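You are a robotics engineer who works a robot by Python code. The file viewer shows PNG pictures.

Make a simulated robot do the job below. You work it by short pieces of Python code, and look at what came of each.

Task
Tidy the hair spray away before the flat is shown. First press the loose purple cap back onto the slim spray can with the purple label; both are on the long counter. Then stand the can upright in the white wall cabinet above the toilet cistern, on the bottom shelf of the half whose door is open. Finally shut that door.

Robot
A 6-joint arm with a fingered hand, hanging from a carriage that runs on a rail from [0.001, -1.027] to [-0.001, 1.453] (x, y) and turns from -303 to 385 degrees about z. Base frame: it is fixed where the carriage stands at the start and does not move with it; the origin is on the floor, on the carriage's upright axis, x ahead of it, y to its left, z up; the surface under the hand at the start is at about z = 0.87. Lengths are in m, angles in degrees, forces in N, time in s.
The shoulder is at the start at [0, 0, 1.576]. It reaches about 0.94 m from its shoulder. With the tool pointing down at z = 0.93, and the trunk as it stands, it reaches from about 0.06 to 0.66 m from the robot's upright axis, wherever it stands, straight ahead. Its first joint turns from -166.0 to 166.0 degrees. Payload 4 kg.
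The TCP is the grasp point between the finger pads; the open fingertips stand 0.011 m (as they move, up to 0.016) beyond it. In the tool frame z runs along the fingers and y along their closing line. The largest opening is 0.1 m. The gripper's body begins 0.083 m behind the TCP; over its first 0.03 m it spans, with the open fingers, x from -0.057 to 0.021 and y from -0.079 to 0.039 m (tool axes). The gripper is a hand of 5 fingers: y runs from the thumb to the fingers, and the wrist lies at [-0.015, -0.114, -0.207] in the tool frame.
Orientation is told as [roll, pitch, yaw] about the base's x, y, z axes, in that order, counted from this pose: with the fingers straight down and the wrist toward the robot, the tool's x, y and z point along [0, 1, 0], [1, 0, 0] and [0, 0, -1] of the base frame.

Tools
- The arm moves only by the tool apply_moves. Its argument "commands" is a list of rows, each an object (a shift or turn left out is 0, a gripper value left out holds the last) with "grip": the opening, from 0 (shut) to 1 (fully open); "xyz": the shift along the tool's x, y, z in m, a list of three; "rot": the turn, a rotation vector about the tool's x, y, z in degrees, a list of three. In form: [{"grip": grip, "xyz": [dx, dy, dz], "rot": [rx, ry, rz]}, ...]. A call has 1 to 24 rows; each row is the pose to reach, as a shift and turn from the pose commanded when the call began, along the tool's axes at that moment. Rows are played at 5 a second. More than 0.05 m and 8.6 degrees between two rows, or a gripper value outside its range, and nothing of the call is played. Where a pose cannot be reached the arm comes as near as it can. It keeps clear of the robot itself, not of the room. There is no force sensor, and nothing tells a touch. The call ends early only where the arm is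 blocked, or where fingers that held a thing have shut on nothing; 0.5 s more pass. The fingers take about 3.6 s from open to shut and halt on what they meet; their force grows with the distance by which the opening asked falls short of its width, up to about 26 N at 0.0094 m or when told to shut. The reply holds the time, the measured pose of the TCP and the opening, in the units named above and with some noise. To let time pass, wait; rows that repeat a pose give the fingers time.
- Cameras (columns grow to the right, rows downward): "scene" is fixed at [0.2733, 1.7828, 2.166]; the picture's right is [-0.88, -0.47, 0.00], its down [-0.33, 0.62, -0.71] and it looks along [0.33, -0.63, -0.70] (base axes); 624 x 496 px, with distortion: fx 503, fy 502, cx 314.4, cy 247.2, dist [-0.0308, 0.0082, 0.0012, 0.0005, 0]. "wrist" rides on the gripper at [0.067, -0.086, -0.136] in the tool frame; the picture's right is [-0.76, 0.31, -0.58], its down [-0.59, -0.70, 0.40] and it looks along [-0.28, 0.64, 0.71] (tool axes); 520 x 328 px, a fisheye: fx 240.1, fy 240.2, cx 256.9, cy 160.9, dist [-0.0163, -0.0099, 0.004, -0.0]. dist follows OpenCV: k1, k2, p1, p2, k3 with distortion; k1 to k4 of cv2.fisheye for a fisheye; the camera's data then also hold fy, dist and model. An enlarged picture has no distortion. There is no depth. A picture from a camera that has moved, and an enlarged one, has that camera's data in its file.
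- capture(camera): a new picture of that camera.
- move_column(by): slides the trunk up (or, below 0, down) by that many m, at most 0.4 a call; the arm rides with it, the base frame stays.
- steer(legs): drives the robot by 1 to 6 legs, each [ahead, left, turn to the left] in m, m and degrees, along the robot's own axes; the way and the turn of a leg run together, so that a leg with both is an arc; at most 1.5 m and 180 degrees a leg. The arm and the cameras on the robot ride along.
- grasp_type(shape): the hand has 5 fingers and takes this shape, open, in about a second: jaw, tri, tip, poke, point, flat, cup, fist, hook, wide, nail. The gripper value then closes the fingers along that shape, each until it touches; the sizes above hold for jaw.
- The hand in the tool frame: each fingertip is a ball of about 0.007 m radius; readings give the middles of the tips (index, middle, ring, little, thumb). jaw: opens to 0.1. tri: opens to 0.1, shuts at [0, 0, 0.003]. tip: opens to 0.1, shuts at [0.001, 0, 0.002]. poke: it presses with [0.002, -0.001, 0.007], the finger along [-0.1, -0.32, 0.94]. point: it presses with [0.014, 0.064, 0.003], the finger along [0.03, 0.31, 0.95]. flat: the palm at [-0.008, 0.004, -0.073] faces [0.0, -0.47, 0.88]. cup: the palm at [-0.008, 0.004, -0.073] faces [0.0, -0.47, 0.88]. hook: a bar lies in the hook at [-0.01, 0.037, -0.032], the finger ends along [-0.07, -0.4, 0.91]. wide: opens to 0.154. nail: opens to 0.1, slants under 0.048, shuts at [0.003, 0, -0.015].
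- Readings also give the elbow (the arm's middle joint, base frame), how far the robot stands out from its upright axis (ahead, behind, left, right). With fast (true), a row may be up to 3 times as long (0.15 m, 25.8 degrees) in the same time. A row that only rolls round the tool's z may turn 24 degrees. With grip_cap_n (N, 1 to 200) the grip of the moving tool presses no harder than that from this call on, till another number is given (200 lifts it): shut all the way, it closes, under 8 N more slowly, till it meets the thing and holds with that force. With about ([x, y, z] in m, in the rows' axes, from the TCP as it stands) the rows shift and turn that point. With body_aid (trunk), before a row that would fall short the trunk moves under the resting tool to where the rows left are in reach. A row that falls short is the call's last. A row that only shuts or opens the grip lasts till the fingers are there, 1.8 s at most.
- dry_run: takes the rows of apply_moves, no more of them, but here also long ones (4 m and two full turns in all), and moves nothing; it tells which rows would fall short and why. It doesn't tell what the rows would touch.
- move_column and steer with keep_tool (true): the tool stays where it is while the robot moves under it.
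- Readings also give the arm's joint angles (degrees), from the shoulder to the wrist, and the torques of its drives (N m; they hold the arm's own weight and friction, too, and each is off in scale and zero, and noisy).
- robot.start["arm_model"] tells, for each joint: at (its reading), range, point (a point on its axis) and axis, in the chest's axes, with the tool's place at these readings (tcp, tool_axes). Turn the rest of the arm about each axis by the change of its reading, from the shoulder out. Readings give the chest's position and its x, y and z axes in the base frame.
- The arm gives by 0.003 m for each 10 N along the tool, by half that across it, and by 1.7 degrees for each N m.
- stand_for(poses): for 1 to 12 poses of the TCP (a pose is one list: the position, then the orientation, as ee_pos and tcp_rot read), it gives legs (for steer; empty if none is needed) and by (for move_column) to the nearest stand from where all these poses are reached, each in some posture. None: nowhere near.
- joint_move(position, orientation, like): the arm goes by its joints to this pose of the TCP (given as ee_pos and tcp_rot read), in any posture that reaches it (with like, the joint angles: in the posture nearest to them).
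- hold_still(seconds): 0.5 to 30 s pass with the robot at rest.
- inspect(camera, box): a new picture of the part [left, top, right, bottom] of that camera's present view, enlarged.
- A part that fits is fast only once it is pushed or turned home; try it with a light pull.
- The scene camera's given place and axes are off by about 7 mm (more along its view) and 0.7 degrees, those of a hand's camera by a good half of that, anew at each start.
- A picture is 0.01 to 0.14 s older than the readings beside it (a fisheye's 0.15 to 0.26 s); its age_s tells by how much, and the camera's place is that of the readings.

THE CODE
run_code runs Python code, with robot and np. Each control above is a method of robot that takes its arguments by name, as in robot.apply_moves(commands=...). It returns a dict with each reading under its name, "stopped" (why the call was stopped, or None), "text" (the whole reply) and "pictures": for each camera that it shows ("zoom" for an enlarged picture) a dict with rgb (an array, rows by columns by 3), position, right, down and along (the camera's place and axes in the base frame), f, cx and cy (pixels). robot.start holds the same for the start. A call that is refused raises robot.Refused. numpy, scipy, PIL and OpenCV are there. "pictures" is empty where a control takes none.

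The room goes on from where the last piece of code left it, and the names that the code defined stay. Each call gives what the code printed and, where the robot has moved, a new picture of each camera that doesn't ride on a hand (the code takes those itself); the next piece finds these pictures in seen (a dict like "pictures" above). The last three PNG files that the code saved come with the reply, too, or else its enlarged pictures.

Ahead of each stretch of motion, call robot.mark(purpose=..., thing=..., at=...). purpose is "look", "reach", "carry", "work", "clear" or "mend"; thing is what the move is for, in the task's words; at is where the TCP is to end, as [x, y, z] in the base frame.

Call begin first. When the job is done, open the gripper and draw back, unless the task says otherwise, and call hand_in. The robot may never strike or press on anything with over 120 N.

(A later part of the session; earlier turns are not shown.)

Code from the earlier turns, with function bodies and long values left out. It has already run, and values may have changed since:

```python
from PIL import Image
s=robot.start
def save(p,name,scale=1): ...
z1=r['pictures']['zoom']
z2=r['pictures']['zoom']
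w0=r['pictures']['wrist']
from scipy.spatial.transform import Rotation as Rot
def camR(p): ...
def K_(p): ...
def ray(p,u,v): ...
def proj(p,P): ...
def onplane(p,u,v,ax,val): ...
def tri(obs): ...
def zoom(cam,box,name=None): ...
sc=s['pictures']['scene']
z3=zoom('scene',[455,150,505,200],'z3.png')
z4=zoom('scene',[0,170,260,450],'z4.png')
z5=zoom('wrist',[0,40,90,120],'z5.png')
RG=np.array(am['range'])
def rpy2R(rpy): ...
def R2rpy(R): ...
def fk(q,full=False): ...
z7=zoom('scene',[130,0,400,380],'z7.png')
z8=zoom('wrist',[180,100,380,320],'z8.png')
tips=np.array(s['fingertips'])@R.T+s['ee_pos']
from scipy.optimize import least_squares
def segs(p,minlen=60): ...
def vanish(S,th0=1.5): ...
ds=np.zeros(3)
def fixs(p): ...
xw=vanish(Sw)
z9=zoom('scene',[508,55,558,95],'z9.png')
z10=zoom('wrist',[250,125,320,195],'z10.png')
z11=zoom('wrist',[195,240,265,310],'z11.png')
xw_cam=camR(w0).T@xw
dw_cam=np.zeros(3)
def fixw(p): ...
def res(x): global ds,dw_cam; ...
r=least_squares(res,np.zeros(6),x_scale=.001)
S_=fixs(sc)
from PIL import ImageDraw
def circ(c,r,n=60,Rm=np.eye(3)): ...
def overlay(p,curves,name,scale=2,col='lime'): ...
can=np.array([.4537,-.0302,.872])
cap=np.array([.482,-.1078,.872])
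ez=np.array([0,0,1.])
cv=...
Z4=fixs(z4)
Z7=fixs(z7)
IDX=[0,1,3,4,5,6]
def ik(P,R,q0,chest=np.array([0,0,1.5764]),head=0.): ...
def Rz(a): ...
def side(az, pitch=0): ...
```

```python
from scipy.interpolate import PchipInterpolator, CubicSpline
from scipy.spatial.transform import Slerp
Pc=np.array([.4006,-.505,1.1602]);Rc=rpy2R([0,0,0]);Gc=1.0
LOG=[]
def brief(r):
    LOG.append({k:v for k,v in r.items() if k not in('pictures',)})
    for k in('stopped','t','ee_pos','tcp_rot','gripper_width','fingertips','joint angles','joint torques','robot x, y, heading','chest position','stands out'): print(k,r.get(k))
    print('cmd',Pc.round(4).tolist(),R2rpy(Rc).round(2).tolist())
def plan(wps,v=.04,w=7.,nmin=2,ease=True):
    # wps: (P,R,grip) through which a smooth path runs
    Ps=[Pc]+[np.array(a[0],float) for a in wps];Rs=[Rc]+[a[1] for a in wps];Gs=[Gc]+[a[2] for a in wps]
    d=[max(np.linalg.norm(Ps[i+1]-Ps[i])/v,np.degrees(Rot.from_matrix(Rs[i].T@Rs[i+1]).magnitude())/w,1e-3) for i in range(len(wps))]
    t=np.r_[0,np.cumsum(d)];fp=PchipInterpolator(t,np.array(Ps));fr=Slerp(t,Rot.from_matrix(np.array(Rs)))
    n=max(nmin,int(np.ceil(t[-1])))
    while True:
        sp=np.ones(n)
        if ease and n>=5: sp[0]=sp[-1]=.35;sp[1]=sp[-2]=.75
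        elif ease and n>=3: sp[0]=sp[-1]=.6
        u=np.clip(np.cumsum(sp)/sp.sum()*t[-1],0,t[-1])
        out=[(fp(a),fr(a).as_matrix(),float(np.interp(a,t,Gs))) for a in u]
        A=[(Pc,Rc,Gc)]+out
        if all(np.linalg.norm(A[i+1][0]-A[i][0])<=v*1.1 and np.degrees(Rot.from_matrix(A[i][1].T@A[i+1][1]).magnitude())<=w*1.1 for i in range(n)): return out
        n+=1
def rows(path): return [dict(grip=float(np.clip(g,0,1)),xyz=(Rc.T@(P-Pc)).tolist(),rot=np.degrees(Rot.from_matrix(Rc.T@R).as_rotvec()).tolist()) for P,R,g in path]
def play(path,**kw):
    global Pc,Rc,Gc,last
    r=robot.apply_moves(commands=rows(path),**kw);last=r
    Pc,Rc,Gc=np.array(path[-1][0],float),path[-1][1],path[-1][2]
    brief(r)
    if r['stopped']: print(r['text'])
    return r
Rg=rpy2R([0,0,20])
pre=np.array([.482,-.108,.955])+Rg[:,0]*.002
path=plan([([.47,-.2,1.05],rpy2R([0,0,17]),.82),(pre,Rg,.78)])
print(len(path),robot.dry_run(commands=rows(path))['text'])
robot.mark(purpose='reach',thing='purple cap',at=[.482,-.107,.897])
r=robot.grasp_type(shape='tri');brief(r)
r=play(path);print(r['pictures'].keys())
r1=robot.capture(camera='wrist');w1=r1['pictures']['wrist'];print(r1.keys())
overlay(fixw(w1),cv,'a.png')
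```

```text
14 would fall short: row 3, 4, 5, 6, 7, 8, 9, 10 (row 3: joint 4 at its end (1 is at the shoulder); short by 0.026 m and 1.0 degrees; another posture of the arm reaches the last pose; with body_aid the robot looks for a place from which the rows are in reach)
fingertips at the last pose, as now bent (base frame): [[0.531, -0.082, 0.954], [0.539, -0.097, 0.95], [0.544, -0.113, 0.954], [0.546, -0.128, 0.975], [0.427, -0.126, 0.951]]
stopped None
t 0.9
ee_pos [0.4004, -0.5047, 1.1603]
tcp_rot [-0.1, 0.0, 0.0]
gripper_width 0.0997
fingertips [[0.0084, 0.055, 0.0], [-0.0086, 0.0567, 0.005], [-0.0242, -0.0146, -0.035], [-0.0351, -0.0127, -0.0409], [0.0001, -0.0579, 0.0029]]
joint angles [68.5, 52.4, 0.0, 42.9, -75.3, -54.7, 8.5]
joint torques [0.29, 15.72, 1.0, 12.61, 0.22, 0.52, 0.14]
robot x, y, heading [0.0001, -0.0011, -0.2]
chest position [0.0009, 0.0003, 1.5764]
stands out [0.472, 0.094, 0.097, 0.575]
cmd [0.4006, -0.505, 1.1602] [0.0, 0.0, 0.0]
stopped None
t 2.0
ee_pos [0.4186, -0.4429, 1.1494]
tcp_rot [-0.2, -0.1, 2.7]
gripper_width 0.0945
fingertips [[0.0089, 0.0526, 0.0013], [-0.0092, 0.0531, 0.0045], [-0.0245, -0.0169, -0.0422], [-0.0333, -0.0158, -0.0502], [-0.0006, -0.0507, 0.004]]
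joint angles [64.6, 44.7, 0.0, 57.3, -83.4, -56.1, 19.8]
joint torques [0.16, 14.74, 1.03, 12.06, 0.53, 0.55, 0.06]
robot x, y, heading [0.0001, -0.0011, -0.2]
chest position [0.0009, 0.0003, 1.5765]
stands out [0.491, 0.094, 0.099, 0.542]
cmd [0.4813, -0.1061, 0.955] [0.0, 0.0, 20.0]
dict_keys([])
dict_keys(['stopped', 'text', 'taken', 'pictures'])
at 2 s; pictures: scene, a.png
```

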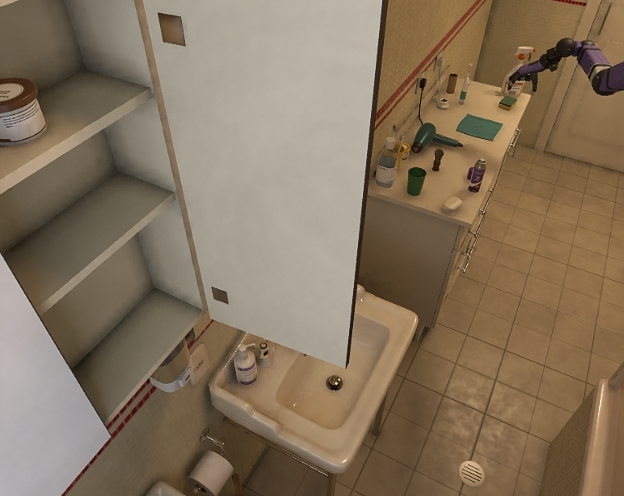

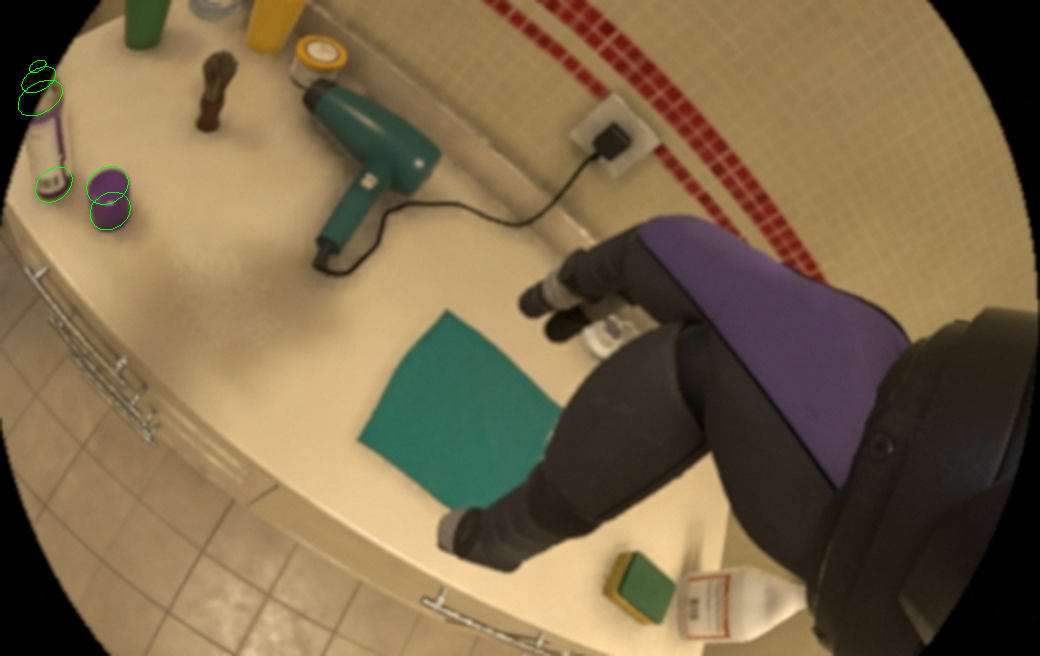

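```python
print(last['text'])
print(robot.dry_run(commands=[dict(xyz=[0,0,0])])['text'])
Pc=np.array(last['ee_pos']);Rc=rpy2R(last['tcp_rot']);Gc=path[2][2]
print(np.array(last['fingertips'])@Rc.T+Pc, path[2][0])
def qs(path,q=None,chest=None,head=0.):
    q=last['joint angles'] if q is None else q
    chest=np.array(last['chest position']) if chest is None else chest
    for P,R,g in path:
        q,e,p=ik(P,R,q,chest,head);print(np.round(P,3),q.round(0),round(e,1),p[3],p[4])
path=plan([([.46,-.30,1.025],rpy2R([0,0,6]),.86),(pre,Rg,.78)])
qs(path)
print(len(path),robot.dry_run(commands=rows(path))['text'])
w1z=[zoom('wrist',b) for b in ([10,60,80,130],[280,35,350,105],[170,150,280,260])]
```

```text
t: 2.0
ee_pos: [0.4186, -0.4429, 1.1494]
tcp_rot: [-0.2, -0.1, 2.7]
gripper_width: 0.0945
shape: tri
fingertips: [[0.0089, 0.0526, 0.0013], [-0.0092, 0.0531, 0.0045], [-0.0245, -0.0169, -0.0422], [-0.0333, -0.0158, -0.0502], [-0.0006, -0.0507, 0.004]]
joint angles: [64.6, 44.7, 0.0, 57.3, -83.4, -56.1, 19.8]
joint torques: [0.16, 14.74, 1.03, 12.06, 0.53, 0.55, 0.06]
elbow: [0.1229, -0.2585, 1.3378]
out of reach, approached as far as the arm can: row 3 (row 3: joint 4 at its end (1 is at the shoulder); short by 0.021 m and 1.0 degrees)
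joints allow a turn about the tool's z of: [40.0, 0.0]
trunk travel left (down, up): [-0.528, 0.072]
robot x, y, heading: [0.0001, -0.0011, -0.2]
stands out: [0.491, 0.094, 0.099, 0.542]
chest position: [0.0009, 0.0003, 1.5765]
chest axes: [[1.0, 0.0, 0.0], [0.0, 1.0, 0.0], [0.0, 0.0, 1.0]]
every row is in reach
fingertips at the last pose, as now bent (base frame): [[0.472, -0.431, 1.148], [0.473, -0.449, 1.145], [0.403, -0.467, 1.191], [0.405, -0.476, 1.199], [0.367, -0.445, 1.145]]
[[ 0.471 -0.432  1.148]
 [ 0.472 -0.45   1.145]
 [ 0.403 -0.468  1.192]
 [ 0.404 -0.477  1.2  ]
 [ 0.368 -0.446  1.145]] [ 0.423 -0.422  1.148]
[ 0.422 -0.434  1.139] [ 64.  43.   0.  58. -82. -56.  19.] 0.0 [ 0.124 -0.252  1.331] [ 0.234 -0.479  1.343]
[ 0.43  -0.414  1.116] [ 62.  40.   0.  60. -79. -56.  16.] 0.0 [ 0.124 -0.234  1.314] [ 0.242 -0.458  1.321]
[ 0.439 -0.386  1.088] [ 60.  35.   0.  63. -74. -56.  13.] 0.0 [ 0.124 -0.211  1.294] [ 0.251 -0.429  1.292]
[ 0.448 -0.357  1.063] [ 57.  31.   0.  65. -70. -56.  10.] 0.0 [ 0.122 -0.187  1.277] [ 0.259 -0.398  1.267]
[ 0.455 -0.326  1.041] [ 54.  27.   0.  68. -65. -55.   7.] 0.0 [ 0.119 -0.163  1.262] [ 0.266 -0.367  1.245]
[ 0.461 -0.295  1.022] [ 51.  23.   0.  70. -61. -55.   5.] 0.0 [ 0.114 -0.14   1.25 ] [ 0.272 -0.336  1.227]
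[ 0.466 -0.261  1.005] [ 48.  20.   0.  71. -59. -54.   2.] 0.0 [ 0.111 -0.122  1.242] [ 0.279 -0.308  1.211]
[ 0.471 -0.226  0.99 ] [ 44.  18.   0.  72. -56. -53.  -0.] 0.0 [ 0.108 -0.104  1.235] [ 0.286 -0.279  1.197]
[ 0.475 -0.189  0.976] [ 41.  15.   0.  73. -53. -52.  -2.] 0.0 [ 0.103 -0.087  1.229] [ 0.292 -0.249  1.184]
[ 0.479 -0.15   0.965] [ 36.  13.   0.  74. -50. -51.  -4.] 0.0 [ 0.098 -0.071  1.224] [ 0.298 -0.217  1.174]
[ 0.481 -0.12   0.958] [ 33.  12.   0.  75. -48. -51.  -4.] 0.0 [ 0.094 -0.06   1.22 ] [ 0.302 -0.193  1.168]
[ 0.481 -0.106  0.955] [ 31.  11.   0.  75. -47. -51.  -5.] 0.0 [ 0.093 -0.055  1.219] [ 0.304 -0.181  1.165]
12 every row is in reach
fingertips at the last pose, as now bent (base frame): [[0.526, -0.078, 0.954], [0.532, -0.095, 0.951], [0.472, -0.133, 0.997], [0.476, -0.142, 1.005], [0.431, -0.123, 0.951]]
at 2 s; pictures: scene, 061_zoom.png, 062_zoom.png, 063_zoom.png
```

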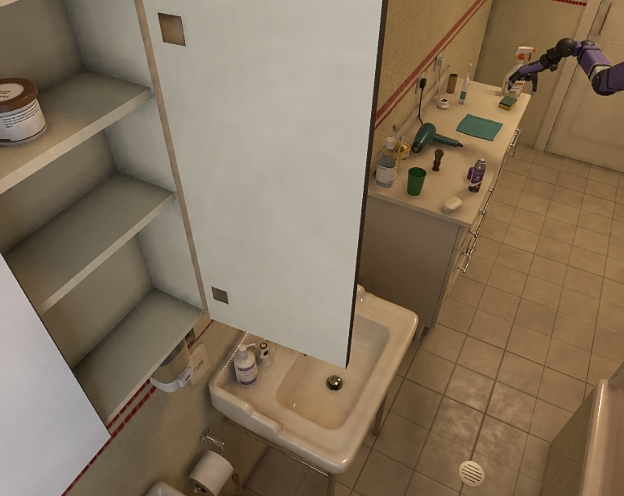

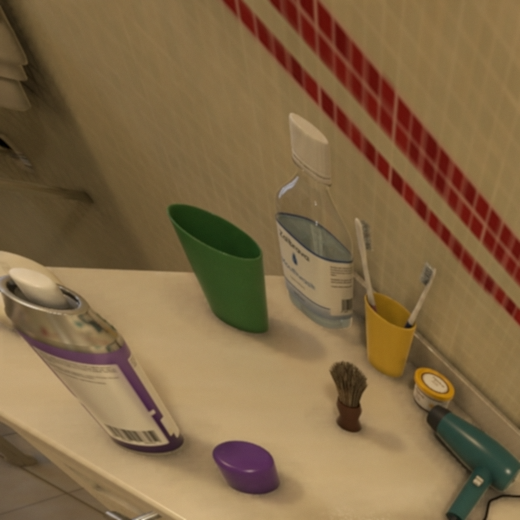

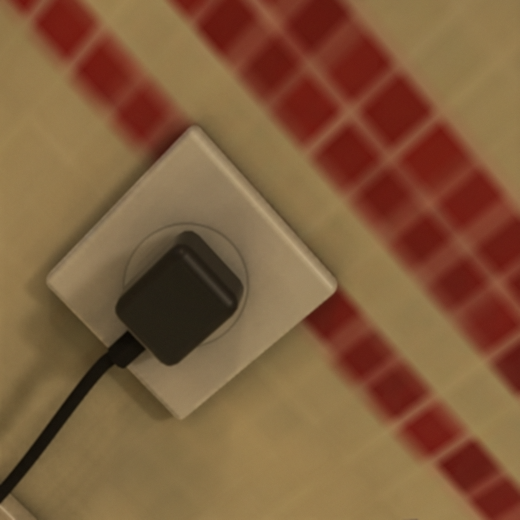

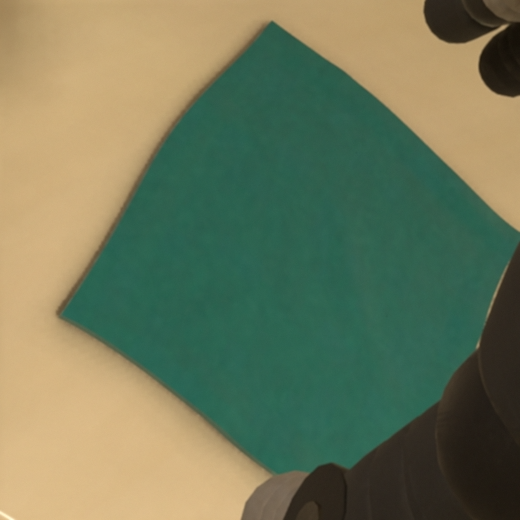

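```python
Pc=Pc+[0,.0008,0];Rc=rpy2R([-.1,0,2.7])
def go(path,**kw):
    t=robot.dry_run(commands=rows(path))['text']
    if not t.startswith('every row'): 
        print(t); raise RuntimeError('not in reach')
    return play(path,**kw)
pre=np.array([.482,-.108,.955])
path=plan([([.46,-.30,1.025],rpy2R([0,0,6]),.86),(pre,Rg,.76)])
robot.mark(purpose='reach',thing='purple cap',at=[.482,-.108,.897])
r=go(path)
w2=robot.capture(camera='wrist')['pictures']['wrist']
overlay(fixw(w2),cv,'a.png')
def zat(cam,P,half,ref):
    u,v=proj(ref,P)[0];W,H=(520,328) if cam=='wrist' else (624,496)
    return zoom(cam,[max(0,u-half),max(0,v-half),min(W,u+half),min(H,v+half)])
w2cap=zat('wrist',cap+ez*.02,45,w2);overlay(fixw(w2cap),cv,'b.png')
w2can=zat('wrist',can+ez*.12,70,w2);overlay(fixw(w2can),cv,'c.png')
```

```text
stopped None
t 4.9
ee_pos [0.4805, -0.108, 0.9573]
tcp_rot [0.1, 0.2, 20.3]
gripper_width 0.0768
fingertips [[0.0091, 0.0448, 0.0028], [-0.0079, 0.0446, 0.0046], [-0.0225, -0.0178, -0.0413], [-0.0331, -0.0158, -0.0491], [-0.0006, -0.0462, 0.0033]]
joint angles [31.2, 11.3, 0.0, 75.4, -48.3, -51.0, -4.1]
joint torques [0.66, 7.63, 0.91, 12.52, -0.19, 0.59, 0.16]
robot x, y, heading [0.0001, -0.0011, -0.2]
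chest position [0.0009, 0.0002, 1.5765]
stands out [0.551, 0.097, 0.097, 0.233]
cmd [0.482, -0.108, 0.955] [0.0, 0.0, 20.0]
at 5 s; pictures: scene, a.png, b.png, c.png
```

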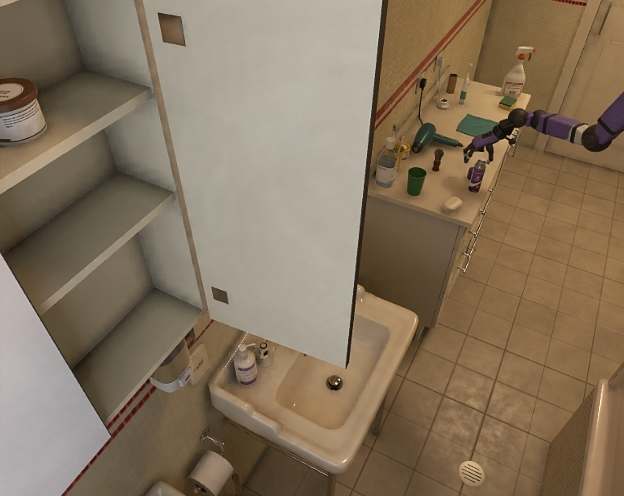

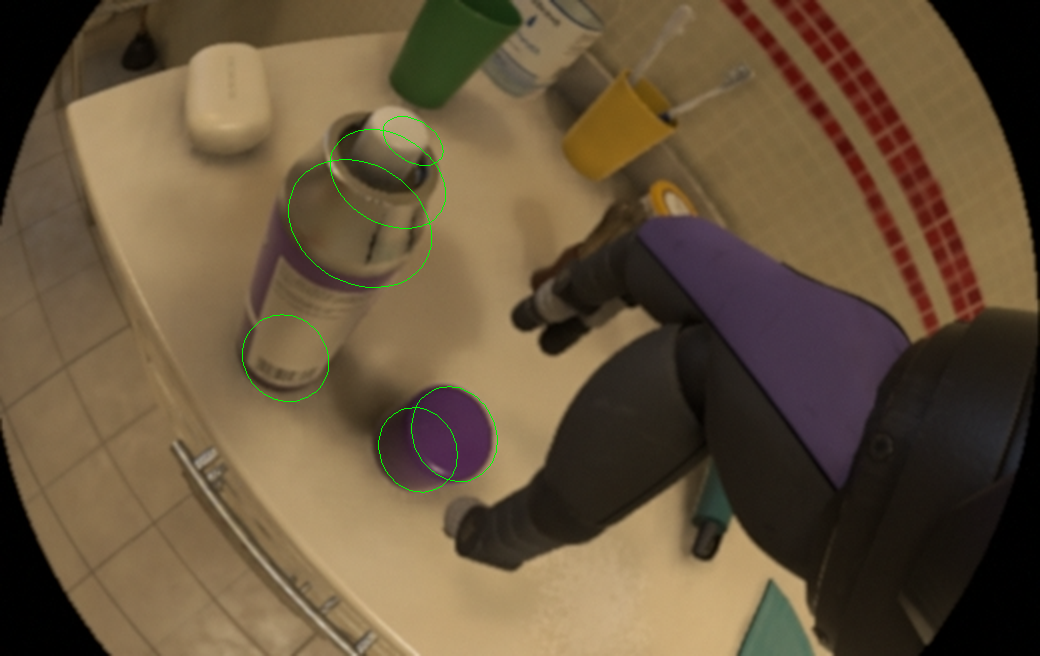

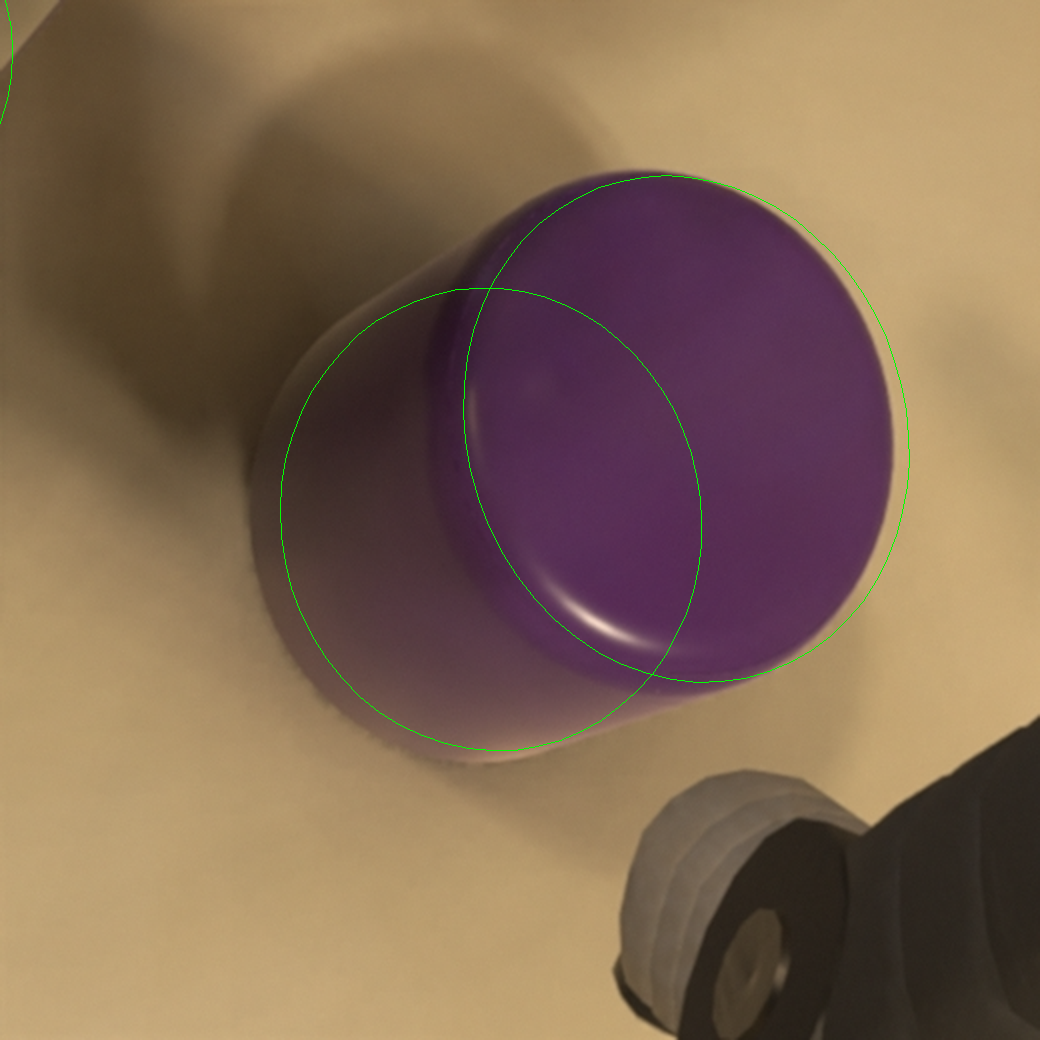

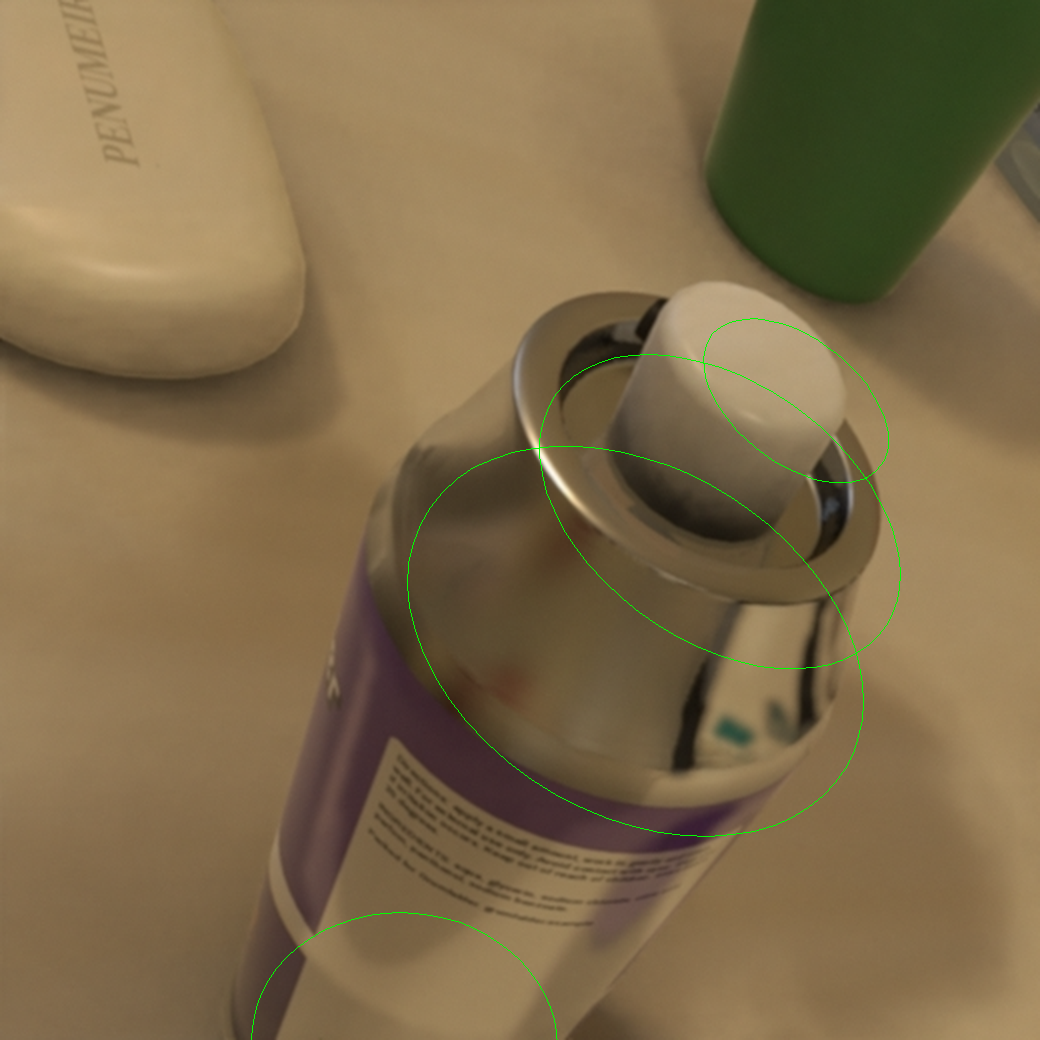

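```python
w2base=zat('wrist',can+ez*.03,45,w2);save(w2base,'a.png',2)
s2=zoom('scene',[455,135,505,185]);save(s2,'b.png',2)
R2=rpy2R(last['tcp_rot']);tips2=np.array(last['fingertips'])@R2.T+last['ee_pos']
w2f=zat('wrist',tips2[0],35,w2);overlay(fixw(w2f),[[t] for t in tips2],'c.png')
overlay(fixs(s2),[[t] for t in tips2],'b.png')
wt2=[zoom('wrist',[x,y,min(x+87,520),y+82]) for x,y in [(0,0),(0,82),(0,164),(40,246),(87,246),(87,164),(348,0),(420,40),(430,90),(87,0)]]
xw2=vanish([a for t in wt2 for a in segs(t,45)]);print(np.degrees(camR(w2).T@xw2),np.degrees(xw_cam))
```

```text
1.5 [ 0.068 -0.061 -0.169] [108 158  48] 0.4172524584782724
0.7 [ 0.069 -0.07  -0.165] [105 153  46] 0.37947249123040183
0.35 [ 0.109 -0.089 -0.173] [ 84 141  32] 0.31782604001722103
0.25 [ 0.1   -0.08  -0.165] [ 67 130  28] 0.2696175533418907
[0.008 0.084 0.191] [-0.029  0.11   0.122]
at 5 s; pictures: a.png, c.png, b.png
```

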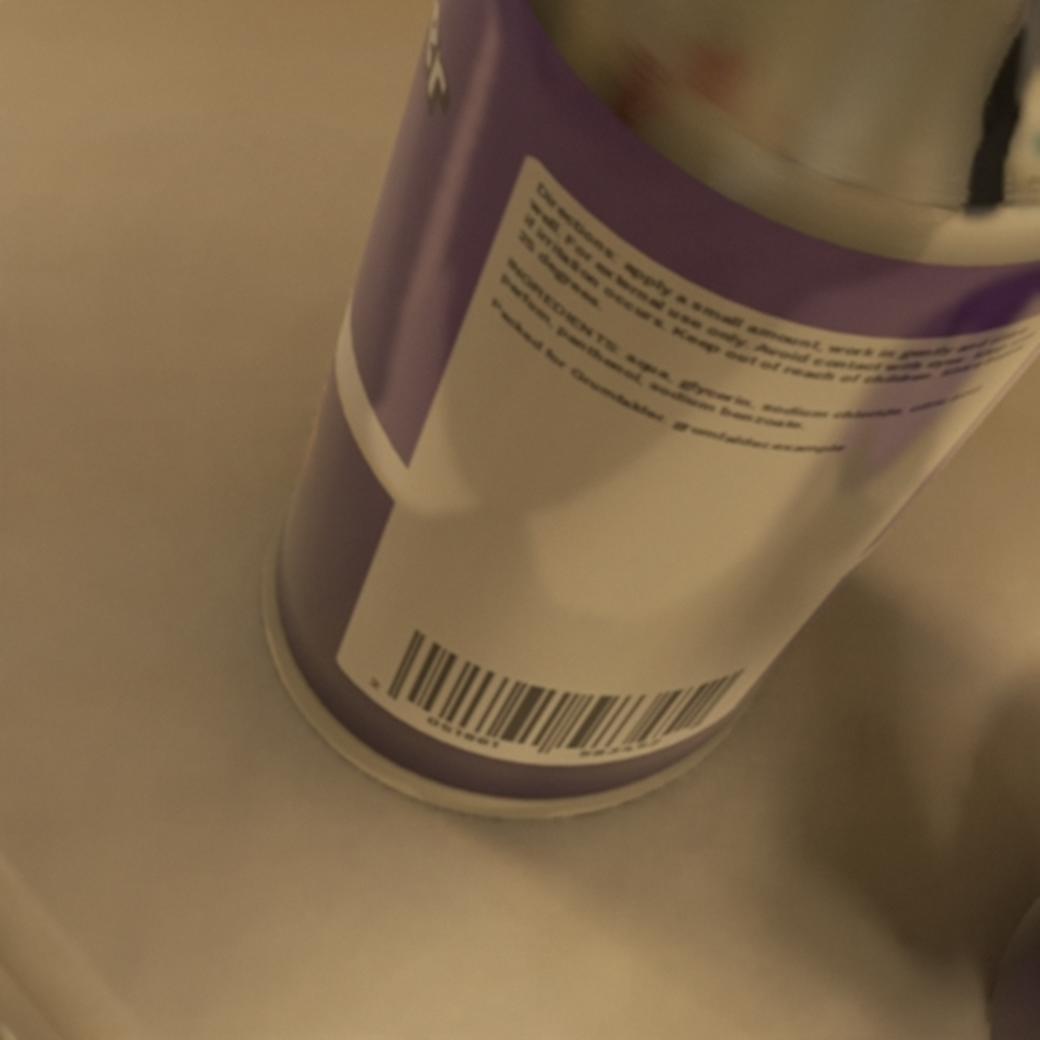

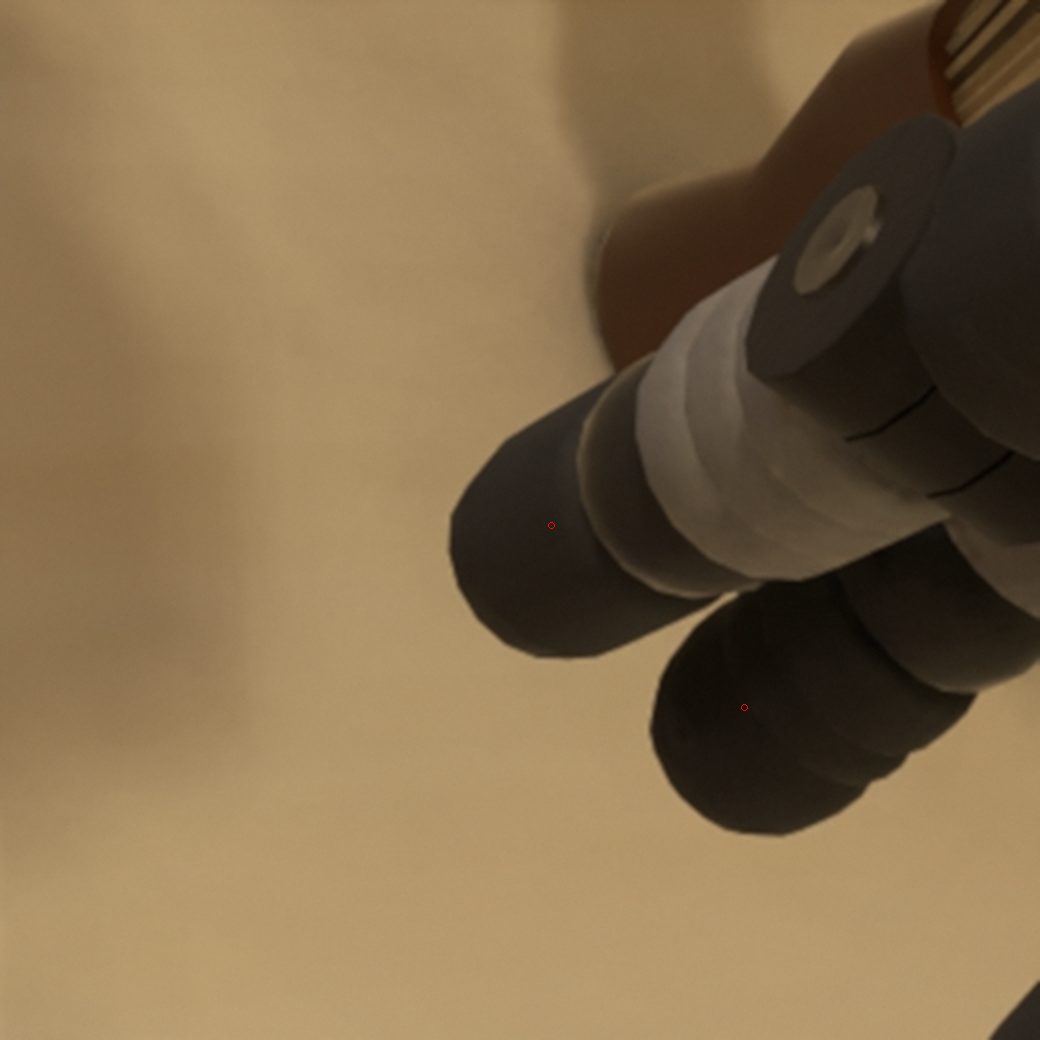

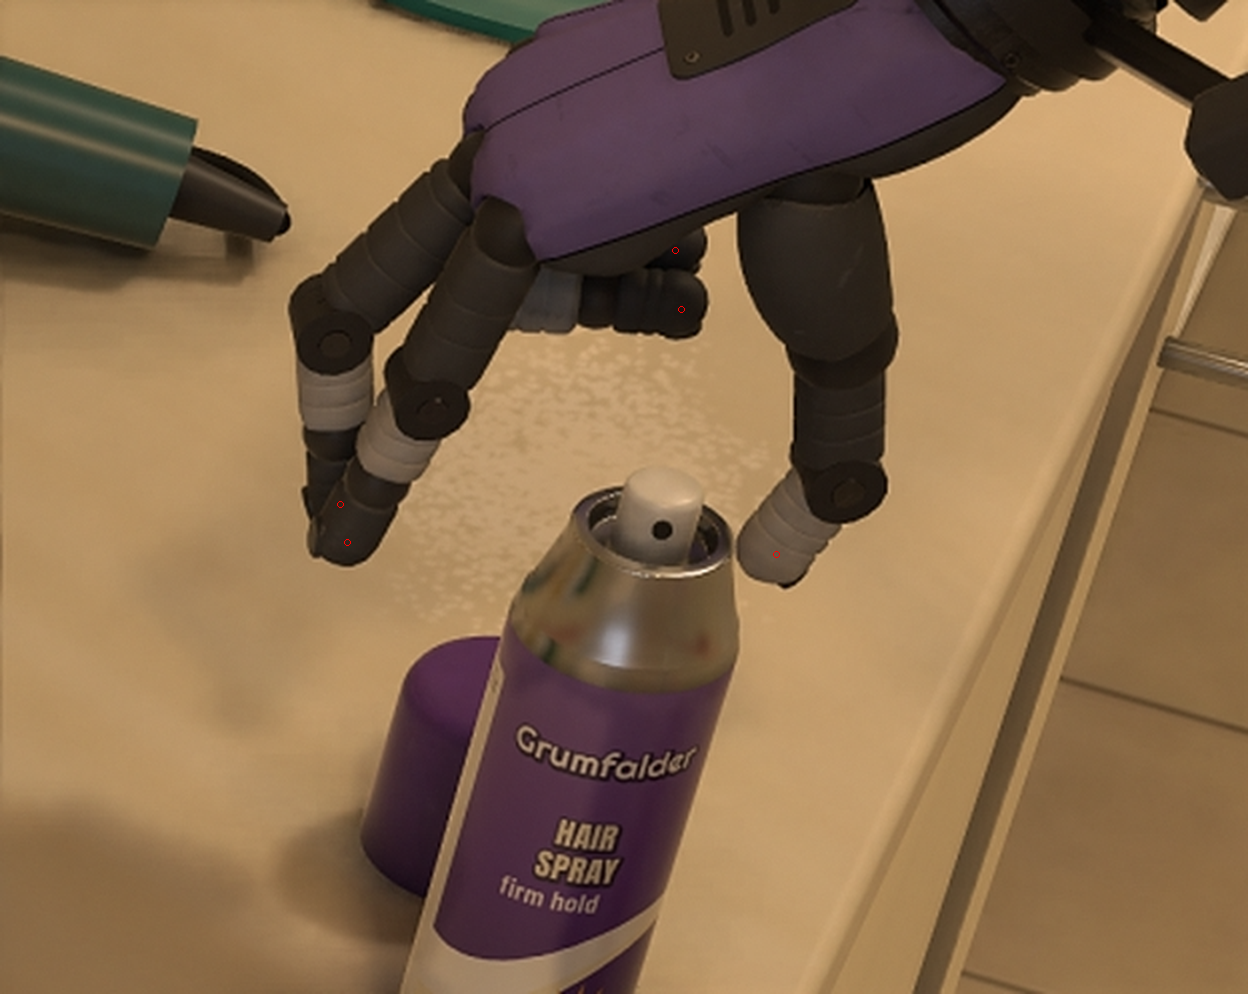

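```python
def h(l): return [((u+.5)/2-.5,(v+.5)/2-.5) for u,v in l]
def rays(p,uv):
    uv=np.array(uv,float);K=K_(p);xy=(uv-[K[0,2],K[1,2]])/[K[0,0],K[1,1]];d=np.c_[xy,np.ones(len(uv))]@camR(p).T
    return np.array(p['position']),d/np.linalg.norm(d,axis=1,keepdims=True)
def d_circ(o,D,c,r,n=ez):
    # signed distance of rays to a circle (positive outside)
    t=((c-o)@n)/(D@n);X=o+D*t[:,None]-c;sg=np.sign(np.linalg.norm(X,axis=1)-r)
    for _ in range(40):
        Xp=X-np.outer(X@n,n);Q=Xp/np.linalg.norm(Xp,axis=1,keepdims=True)*r
        t=((Q+c-o)*D).sum(1);X=o+D*t[:,None]-c
    return sg*np.linalg.norm(X-Q,axis=1)
def d_axis(o,D,c,n=ez):
    m=np.cross(D,n);m/=np.linalg.norm(m,axis=1,keepdims=True);return np.abs(m@(c-o))
def d_pt(o,D,P): return np.cross(P-o,D).ravel()
OBS=[('w',2,w2can,'ltop',h([(366,575),(400,648),(450,703),(520,755),(600,793),(680,807),(750,798)])),
('w',2,w2base,'ltop',h([(525,0),(570,65),(640,137),(730,198),(830,243),(950,266),(1030,261)])),
('s',0,s2,'ltop',h([(511,620),(530,653),(570,679),(630,693),(690,689),(725,674)])),
('w',2,w2base,'lbot',h([(277,600),(295,660),(340,722),(410,772),(490,797),(560,799),(640,780),(710,738)])),
('s',0,z3,'lbot',h([(388,775),(410,805),(460,830),(520,837),(570,826),(595,805)])),
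('w',2,w2base,'side',h([(352,300),(410,90),(300,480),(900,515),(790,640),(1000,390)])),
('w',2,w2can,'side',h([(330,660),(280,830),(620,985),(730,850)])),
('s',0,s2,'side',h([(470,755),(425,915),(700,775),(650,940)])),
('w',1,w1z[0],'side',[(150,388),(178,433),(60,382)]),('w',1,w1z[0],'lbot',[(150,451),(175,450)]),
('w',2,w2can,'noz',h([(755,350)])),('s',0,s2,'noz',h([(665,486)])),('w',1,w1z[0],'noz',[(33,279)]),
('w',2,w2can,'rim',h([(513,375),(530,328),(580,297),(620,291),(660,296),(850,425),(875,480),(881,520),(868,565)])),
('s',0,s2,'rim',h([(571,520),(585,497),(615,487),(720,515),(734,545)])),
('w',2,w2cap,'cbase',h([(249,500),(256,580),(290,655),(350,720),(420,757),(480,764),(265,420),(300,358)])),
('w',2,w2cap,'ctop',h([(640,170),(720,183),(800,229),(860,305),(893,440),(880,545),(840,620),(780,668),(560,186)])),
('s',0,s2,'cbase',h([(361,835),(372,862),(395,882),(418,892)])),('s',0,s2,'ctop',h([(415,662),(440,645),(470,637),(497,636)])),
('w',0,z5,'cbase',h([(467,925),(420,945),(370,938)])),('w',0,z5,'ctop',h([(308,852),(360,829),(410,838)])),
]
TIP=[('s',0,z9,tips[0],(100,320)),('s',0,z9,tips[4],(421,396)),('w',0,z10,tips[0],(148,190)),('w',0,z10,tips[1],(237,277)),('w',0,z10,tips[2],(350,337)),
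('w',2,w2f,tips2[0],(281,272)),('w',2,w2f,tips2[1],(381,361)),('s',0,s2,tips2[0],(174,267.5)),('s',0,s2,tips2[2],(338,152.5)),('s',0,s2,tips2[4],(386,275))]
names=['cx','cy','z0','R','zl1','zn','zr','rr','px','py','rc','rct','hc']
p0=np.array([.4537,-.028,.872,.0225,.116,.152,.139,.0145,.481,-.107,.0235,.02,.04])
def cams(x):
    global ds,dw_cam,xw_cam
    ds=x[0:3];dw_cam=x[3:6];xw_cam=x[6:9]
def getp(kind,i,p,x):
    if kind=='s': return fixs(p)
    q=fixw(p);e=x[9+6*i:15+6*i];Rm=Rot.from_rotvec(e[3:]).as_matrix()
    for k in('right','down','along'): q[k]=Rm@q[k]
    q['position']=q['position']+e[:3];return q
NP=3
def resid(X,show=False):
    m=dict(zip(names,X[:len(names)]));x=X[len(names):];cams(x);out=[]
    c=np.array([m['cx'],m['cy'],m['z0']]);k=np.array([m['px'],m['py'],m['z0']])
    for kind,i,p,f,uv in OBS:
        o,D=rays(getp(kind,i,p,x),uv)
        r={'ltop':lambda:d_circ(o,D,c+ez*m['zl1'],m['R']),'lbot':lambda:d_circ(o,D,c+ez*.004,m['R']),'side':lambda:d_axis(o,D,c)-m['R'],
           'noz':lambda:d_pt(o,D,c+ez*m['zn']),'rim':lambda:d_circ(o,D,c+ez*m['zr'],m['rr'])-.001,'cbase':lambda:d_circ(o,D,k,m['rc']),
           'ctop':lambda:d_circ(o,D,k+ez*(m['hc']-.003),m['rct'])-.003}[f]()
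        if show: print(kind,i,f,(r*1000).round(1))
        out+=list(r/(.0003 if (kind=='w' and i>=2) else .0007))
    for kind,i,p,P,uv in TIP:
        o,D=rays(fixs(p) if kind=='s' else fixw(p),[uv]);r=d_pt(o,D,P);out+=list(r/.001)
        if show: print('tip',kind,(r*1000).round(1))
    return np.r_[out,x[:3]/.006,x[3:6]/.003,(x[6:9]-np.radians([-.01,.1,.155]))/np.radians(.05),(x[9:].reshape(-1,6)/([.0003]*3+[.001]*3)).ravel()]
X=np.r_[p0,ds,dw_cam,xw_cam,np.zeros(6*NP)]
r=least_squares(resid,X,x_scale=.001,loss='soft_l1');X=r.x;resid(X,True)
sd=np.sqrt(np.diag(np.linalg.inv(r.jac.T@r.jac)))
for n,a,b in zip(names+list('sssddd'),X,sd): print(n,round(a,4),round(b,4))
```

```text
w 2 ltop [ 0.2 -0.2 -0.6 -0.7 -0.3  0.   0.4]
w 2 ltop [0.1 0.1 0.1 0.  0.1 0.1 0. ]
s 0 ltop [-0.1  0.3  0.5  0.1 -0.1  0.2]
w 2 lbot [ 0.1 -0.  -0.   0.1  0.1  0.1  0.   0.1]
s 0 lbot [ 0.4  0.9  0.6 -0.1 -0.6 -1. ]
w 2 side [-0.   0.1 -0.  -0.  -0.4 -0.4]
w 2 side [-0.2 -0.1  0.7  0.2]
s 0 side [-0.4 -0.5 -0.1 -0. ]
w 1 side [-0.6 -0.4 -0.6]
w 1 lbot [-1.   1.9]
w 2 noz [0.4 0.1 0.5]
s 0 noz [-0.3 -0.1  0.1]
w 1 noz [-2.2 -0.1 -1.2]
w 2 rim [-0.   0.1  0.   0.  -0.  -0.  -0.1  0.   0. ]
s 0 rim [-0.2  0.1  0.   0.2 -0. ]
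w 2 cbase [ 0.   0.1 -0.1 -0.1  0.1  0.   0.1  0.2]
w 2 ctop [-0.1  0.   0.2  0.2 -0.2  0.   0.2 -0.  -0. ]
s 0 cbase [-0.3 -0.2 -0.3 -0.8]
s 0 ctop [-0.3 -0.2 -0.1 -0.1]
w 0 cbase [-0.4 -0.9 -0. ]
w 0 ctop [-2.2 -1.3  0.5]
tip s [-0.6 -0.5  0.9]
tip s [ 0.6  0.2 -0.4]
tip w [ 0.1 -0.1  0.1]
tip w [ 0.2  0.5 -0.1]
tip w [0.6 0.  0.6]
tip w [-0.6  0.3 -0.6]
tip w [-0.7 -0.2 -0.7]
tip s [-0.6  0.2 -0.4]
tip s [ 0.1 -0.2  0.4]
tip s [ 0.1 -0.1  0.2]
cx 0.4525 0.0005
cy -0.0252 0.0007
z0 0.8727 0.0009
R 0.023 0.0001
zl1 0.1176 0.0005
zn 0.1521 0.0007
zr 0.1408 0.0006
rr 0.0153 0.0002
px 0.4794 0.0006
py -0.1061 0.0006
rc 0.0235 0.0003
rct 0.0199 0.0002
hc 0.0417 0.0007
s -0.0059 0.0006
s -0.0014 0.0039
s 0.0037 0.0023
d -0.002 0.0005
d -0.0002 0.0005
d -0.0061 0.001
at 5 s; pictures: none, as the robot has not moved
```

```python
M=dict(zip(names,X));can=np.array([M['cx'],M['cy'],M['z0']]);cap=np.array([M['px'],M['py'],M['z0']])
print(robot.dry_run(commands=[dict(xyz=[0,0,0])])['text']);print((np.array(last['fingertips'])@Rc.T+Pc).round(4).tolist())
Pg=np.array([.4802,-.1061,.8985])
robot.mark(purpose='reach',thing='purple cap',at=Pg.tolist())
path=plan([(Pg,Rg,.64)],v=.02)
path+=[(Pg,Rg,.30)]
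r=go(path)
w3=robot.capture(camera='wrist')['pictures']['wrist']
def canc(c): return [circ(c+ez*.004,M['R']),circ(c+ez*M['zl1'],M['R']),circ(c+ez*M['zr'],M['rr']+.001),[c+ez*M['zn']]]
def capc(k,Rm=np.eye(3)): return [circ(k,M['rc'],Rm=Rm),circ(k+Rm[:,2]*(M['hc']-.002),M['rct']+.003,Rm=Rm)]
cv=canc(can)+capc(cap)
overlay(fixw(w3),cv,'a.png')
w3cap=zat('wrist',cap+ez*.02,55,w3);overlay(fixw(w3cap),cv,'b.png')
s3=zoom('scene',[450,145,500,195]);overlay(fixs(s3),cv,'c.png')
```

```text
every row is in reach
fingertips at the last pose, as now bent (base frame): [[0.52, -0.084, 0.952], [0.526, -0.1, 0.951], [0.473, -0.135, 0.996], [0.477, -0.144, 1.004], [0.437, -0.124, 0.952]]
[[0.521, -0.0841, 0.9522], [0.5266, -0.1002, 0.9504], [0.473, -0.1352, 0.9963], [0.4785, -0.1445, 1.0041], [0.4388, -0.1244, 0.9517]]
stopped None
t 7.4
ee_pos [0.4788, -0.1052, 0.8984]
tcp_rot [0.1, 0.1, 20.3]
gripper_width 0.0366
fingertips [[0.0093, 0.0254, 0.004], [-0.0082, 0.0261, 0.0038], [-0.0225, -0.018, -0.0472], [-0.0306, -0.0177, -0.0557], [0.0013, -0.0289, 0.0025]]
joint angles [29.8, 12.2, 0.0, 63.1, -38.7, -42.6, -15.2]
joint torques [-0.16, 6.51, 1.04, 12.39, -0.35, 0.18, 0.17]
robot x, y, heading [0.0001, -0.0011, -0.2]
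chest position [0.001, 0.0003, 1.5765]
stands out [0.54, 0.097, 0.097, 0.223]
cmd [0.4802, -0.1061, 0.8985] [0.0, 0.0, 20.0]
at 7 s; pictures: scene, a.png, b.png, c.png
```

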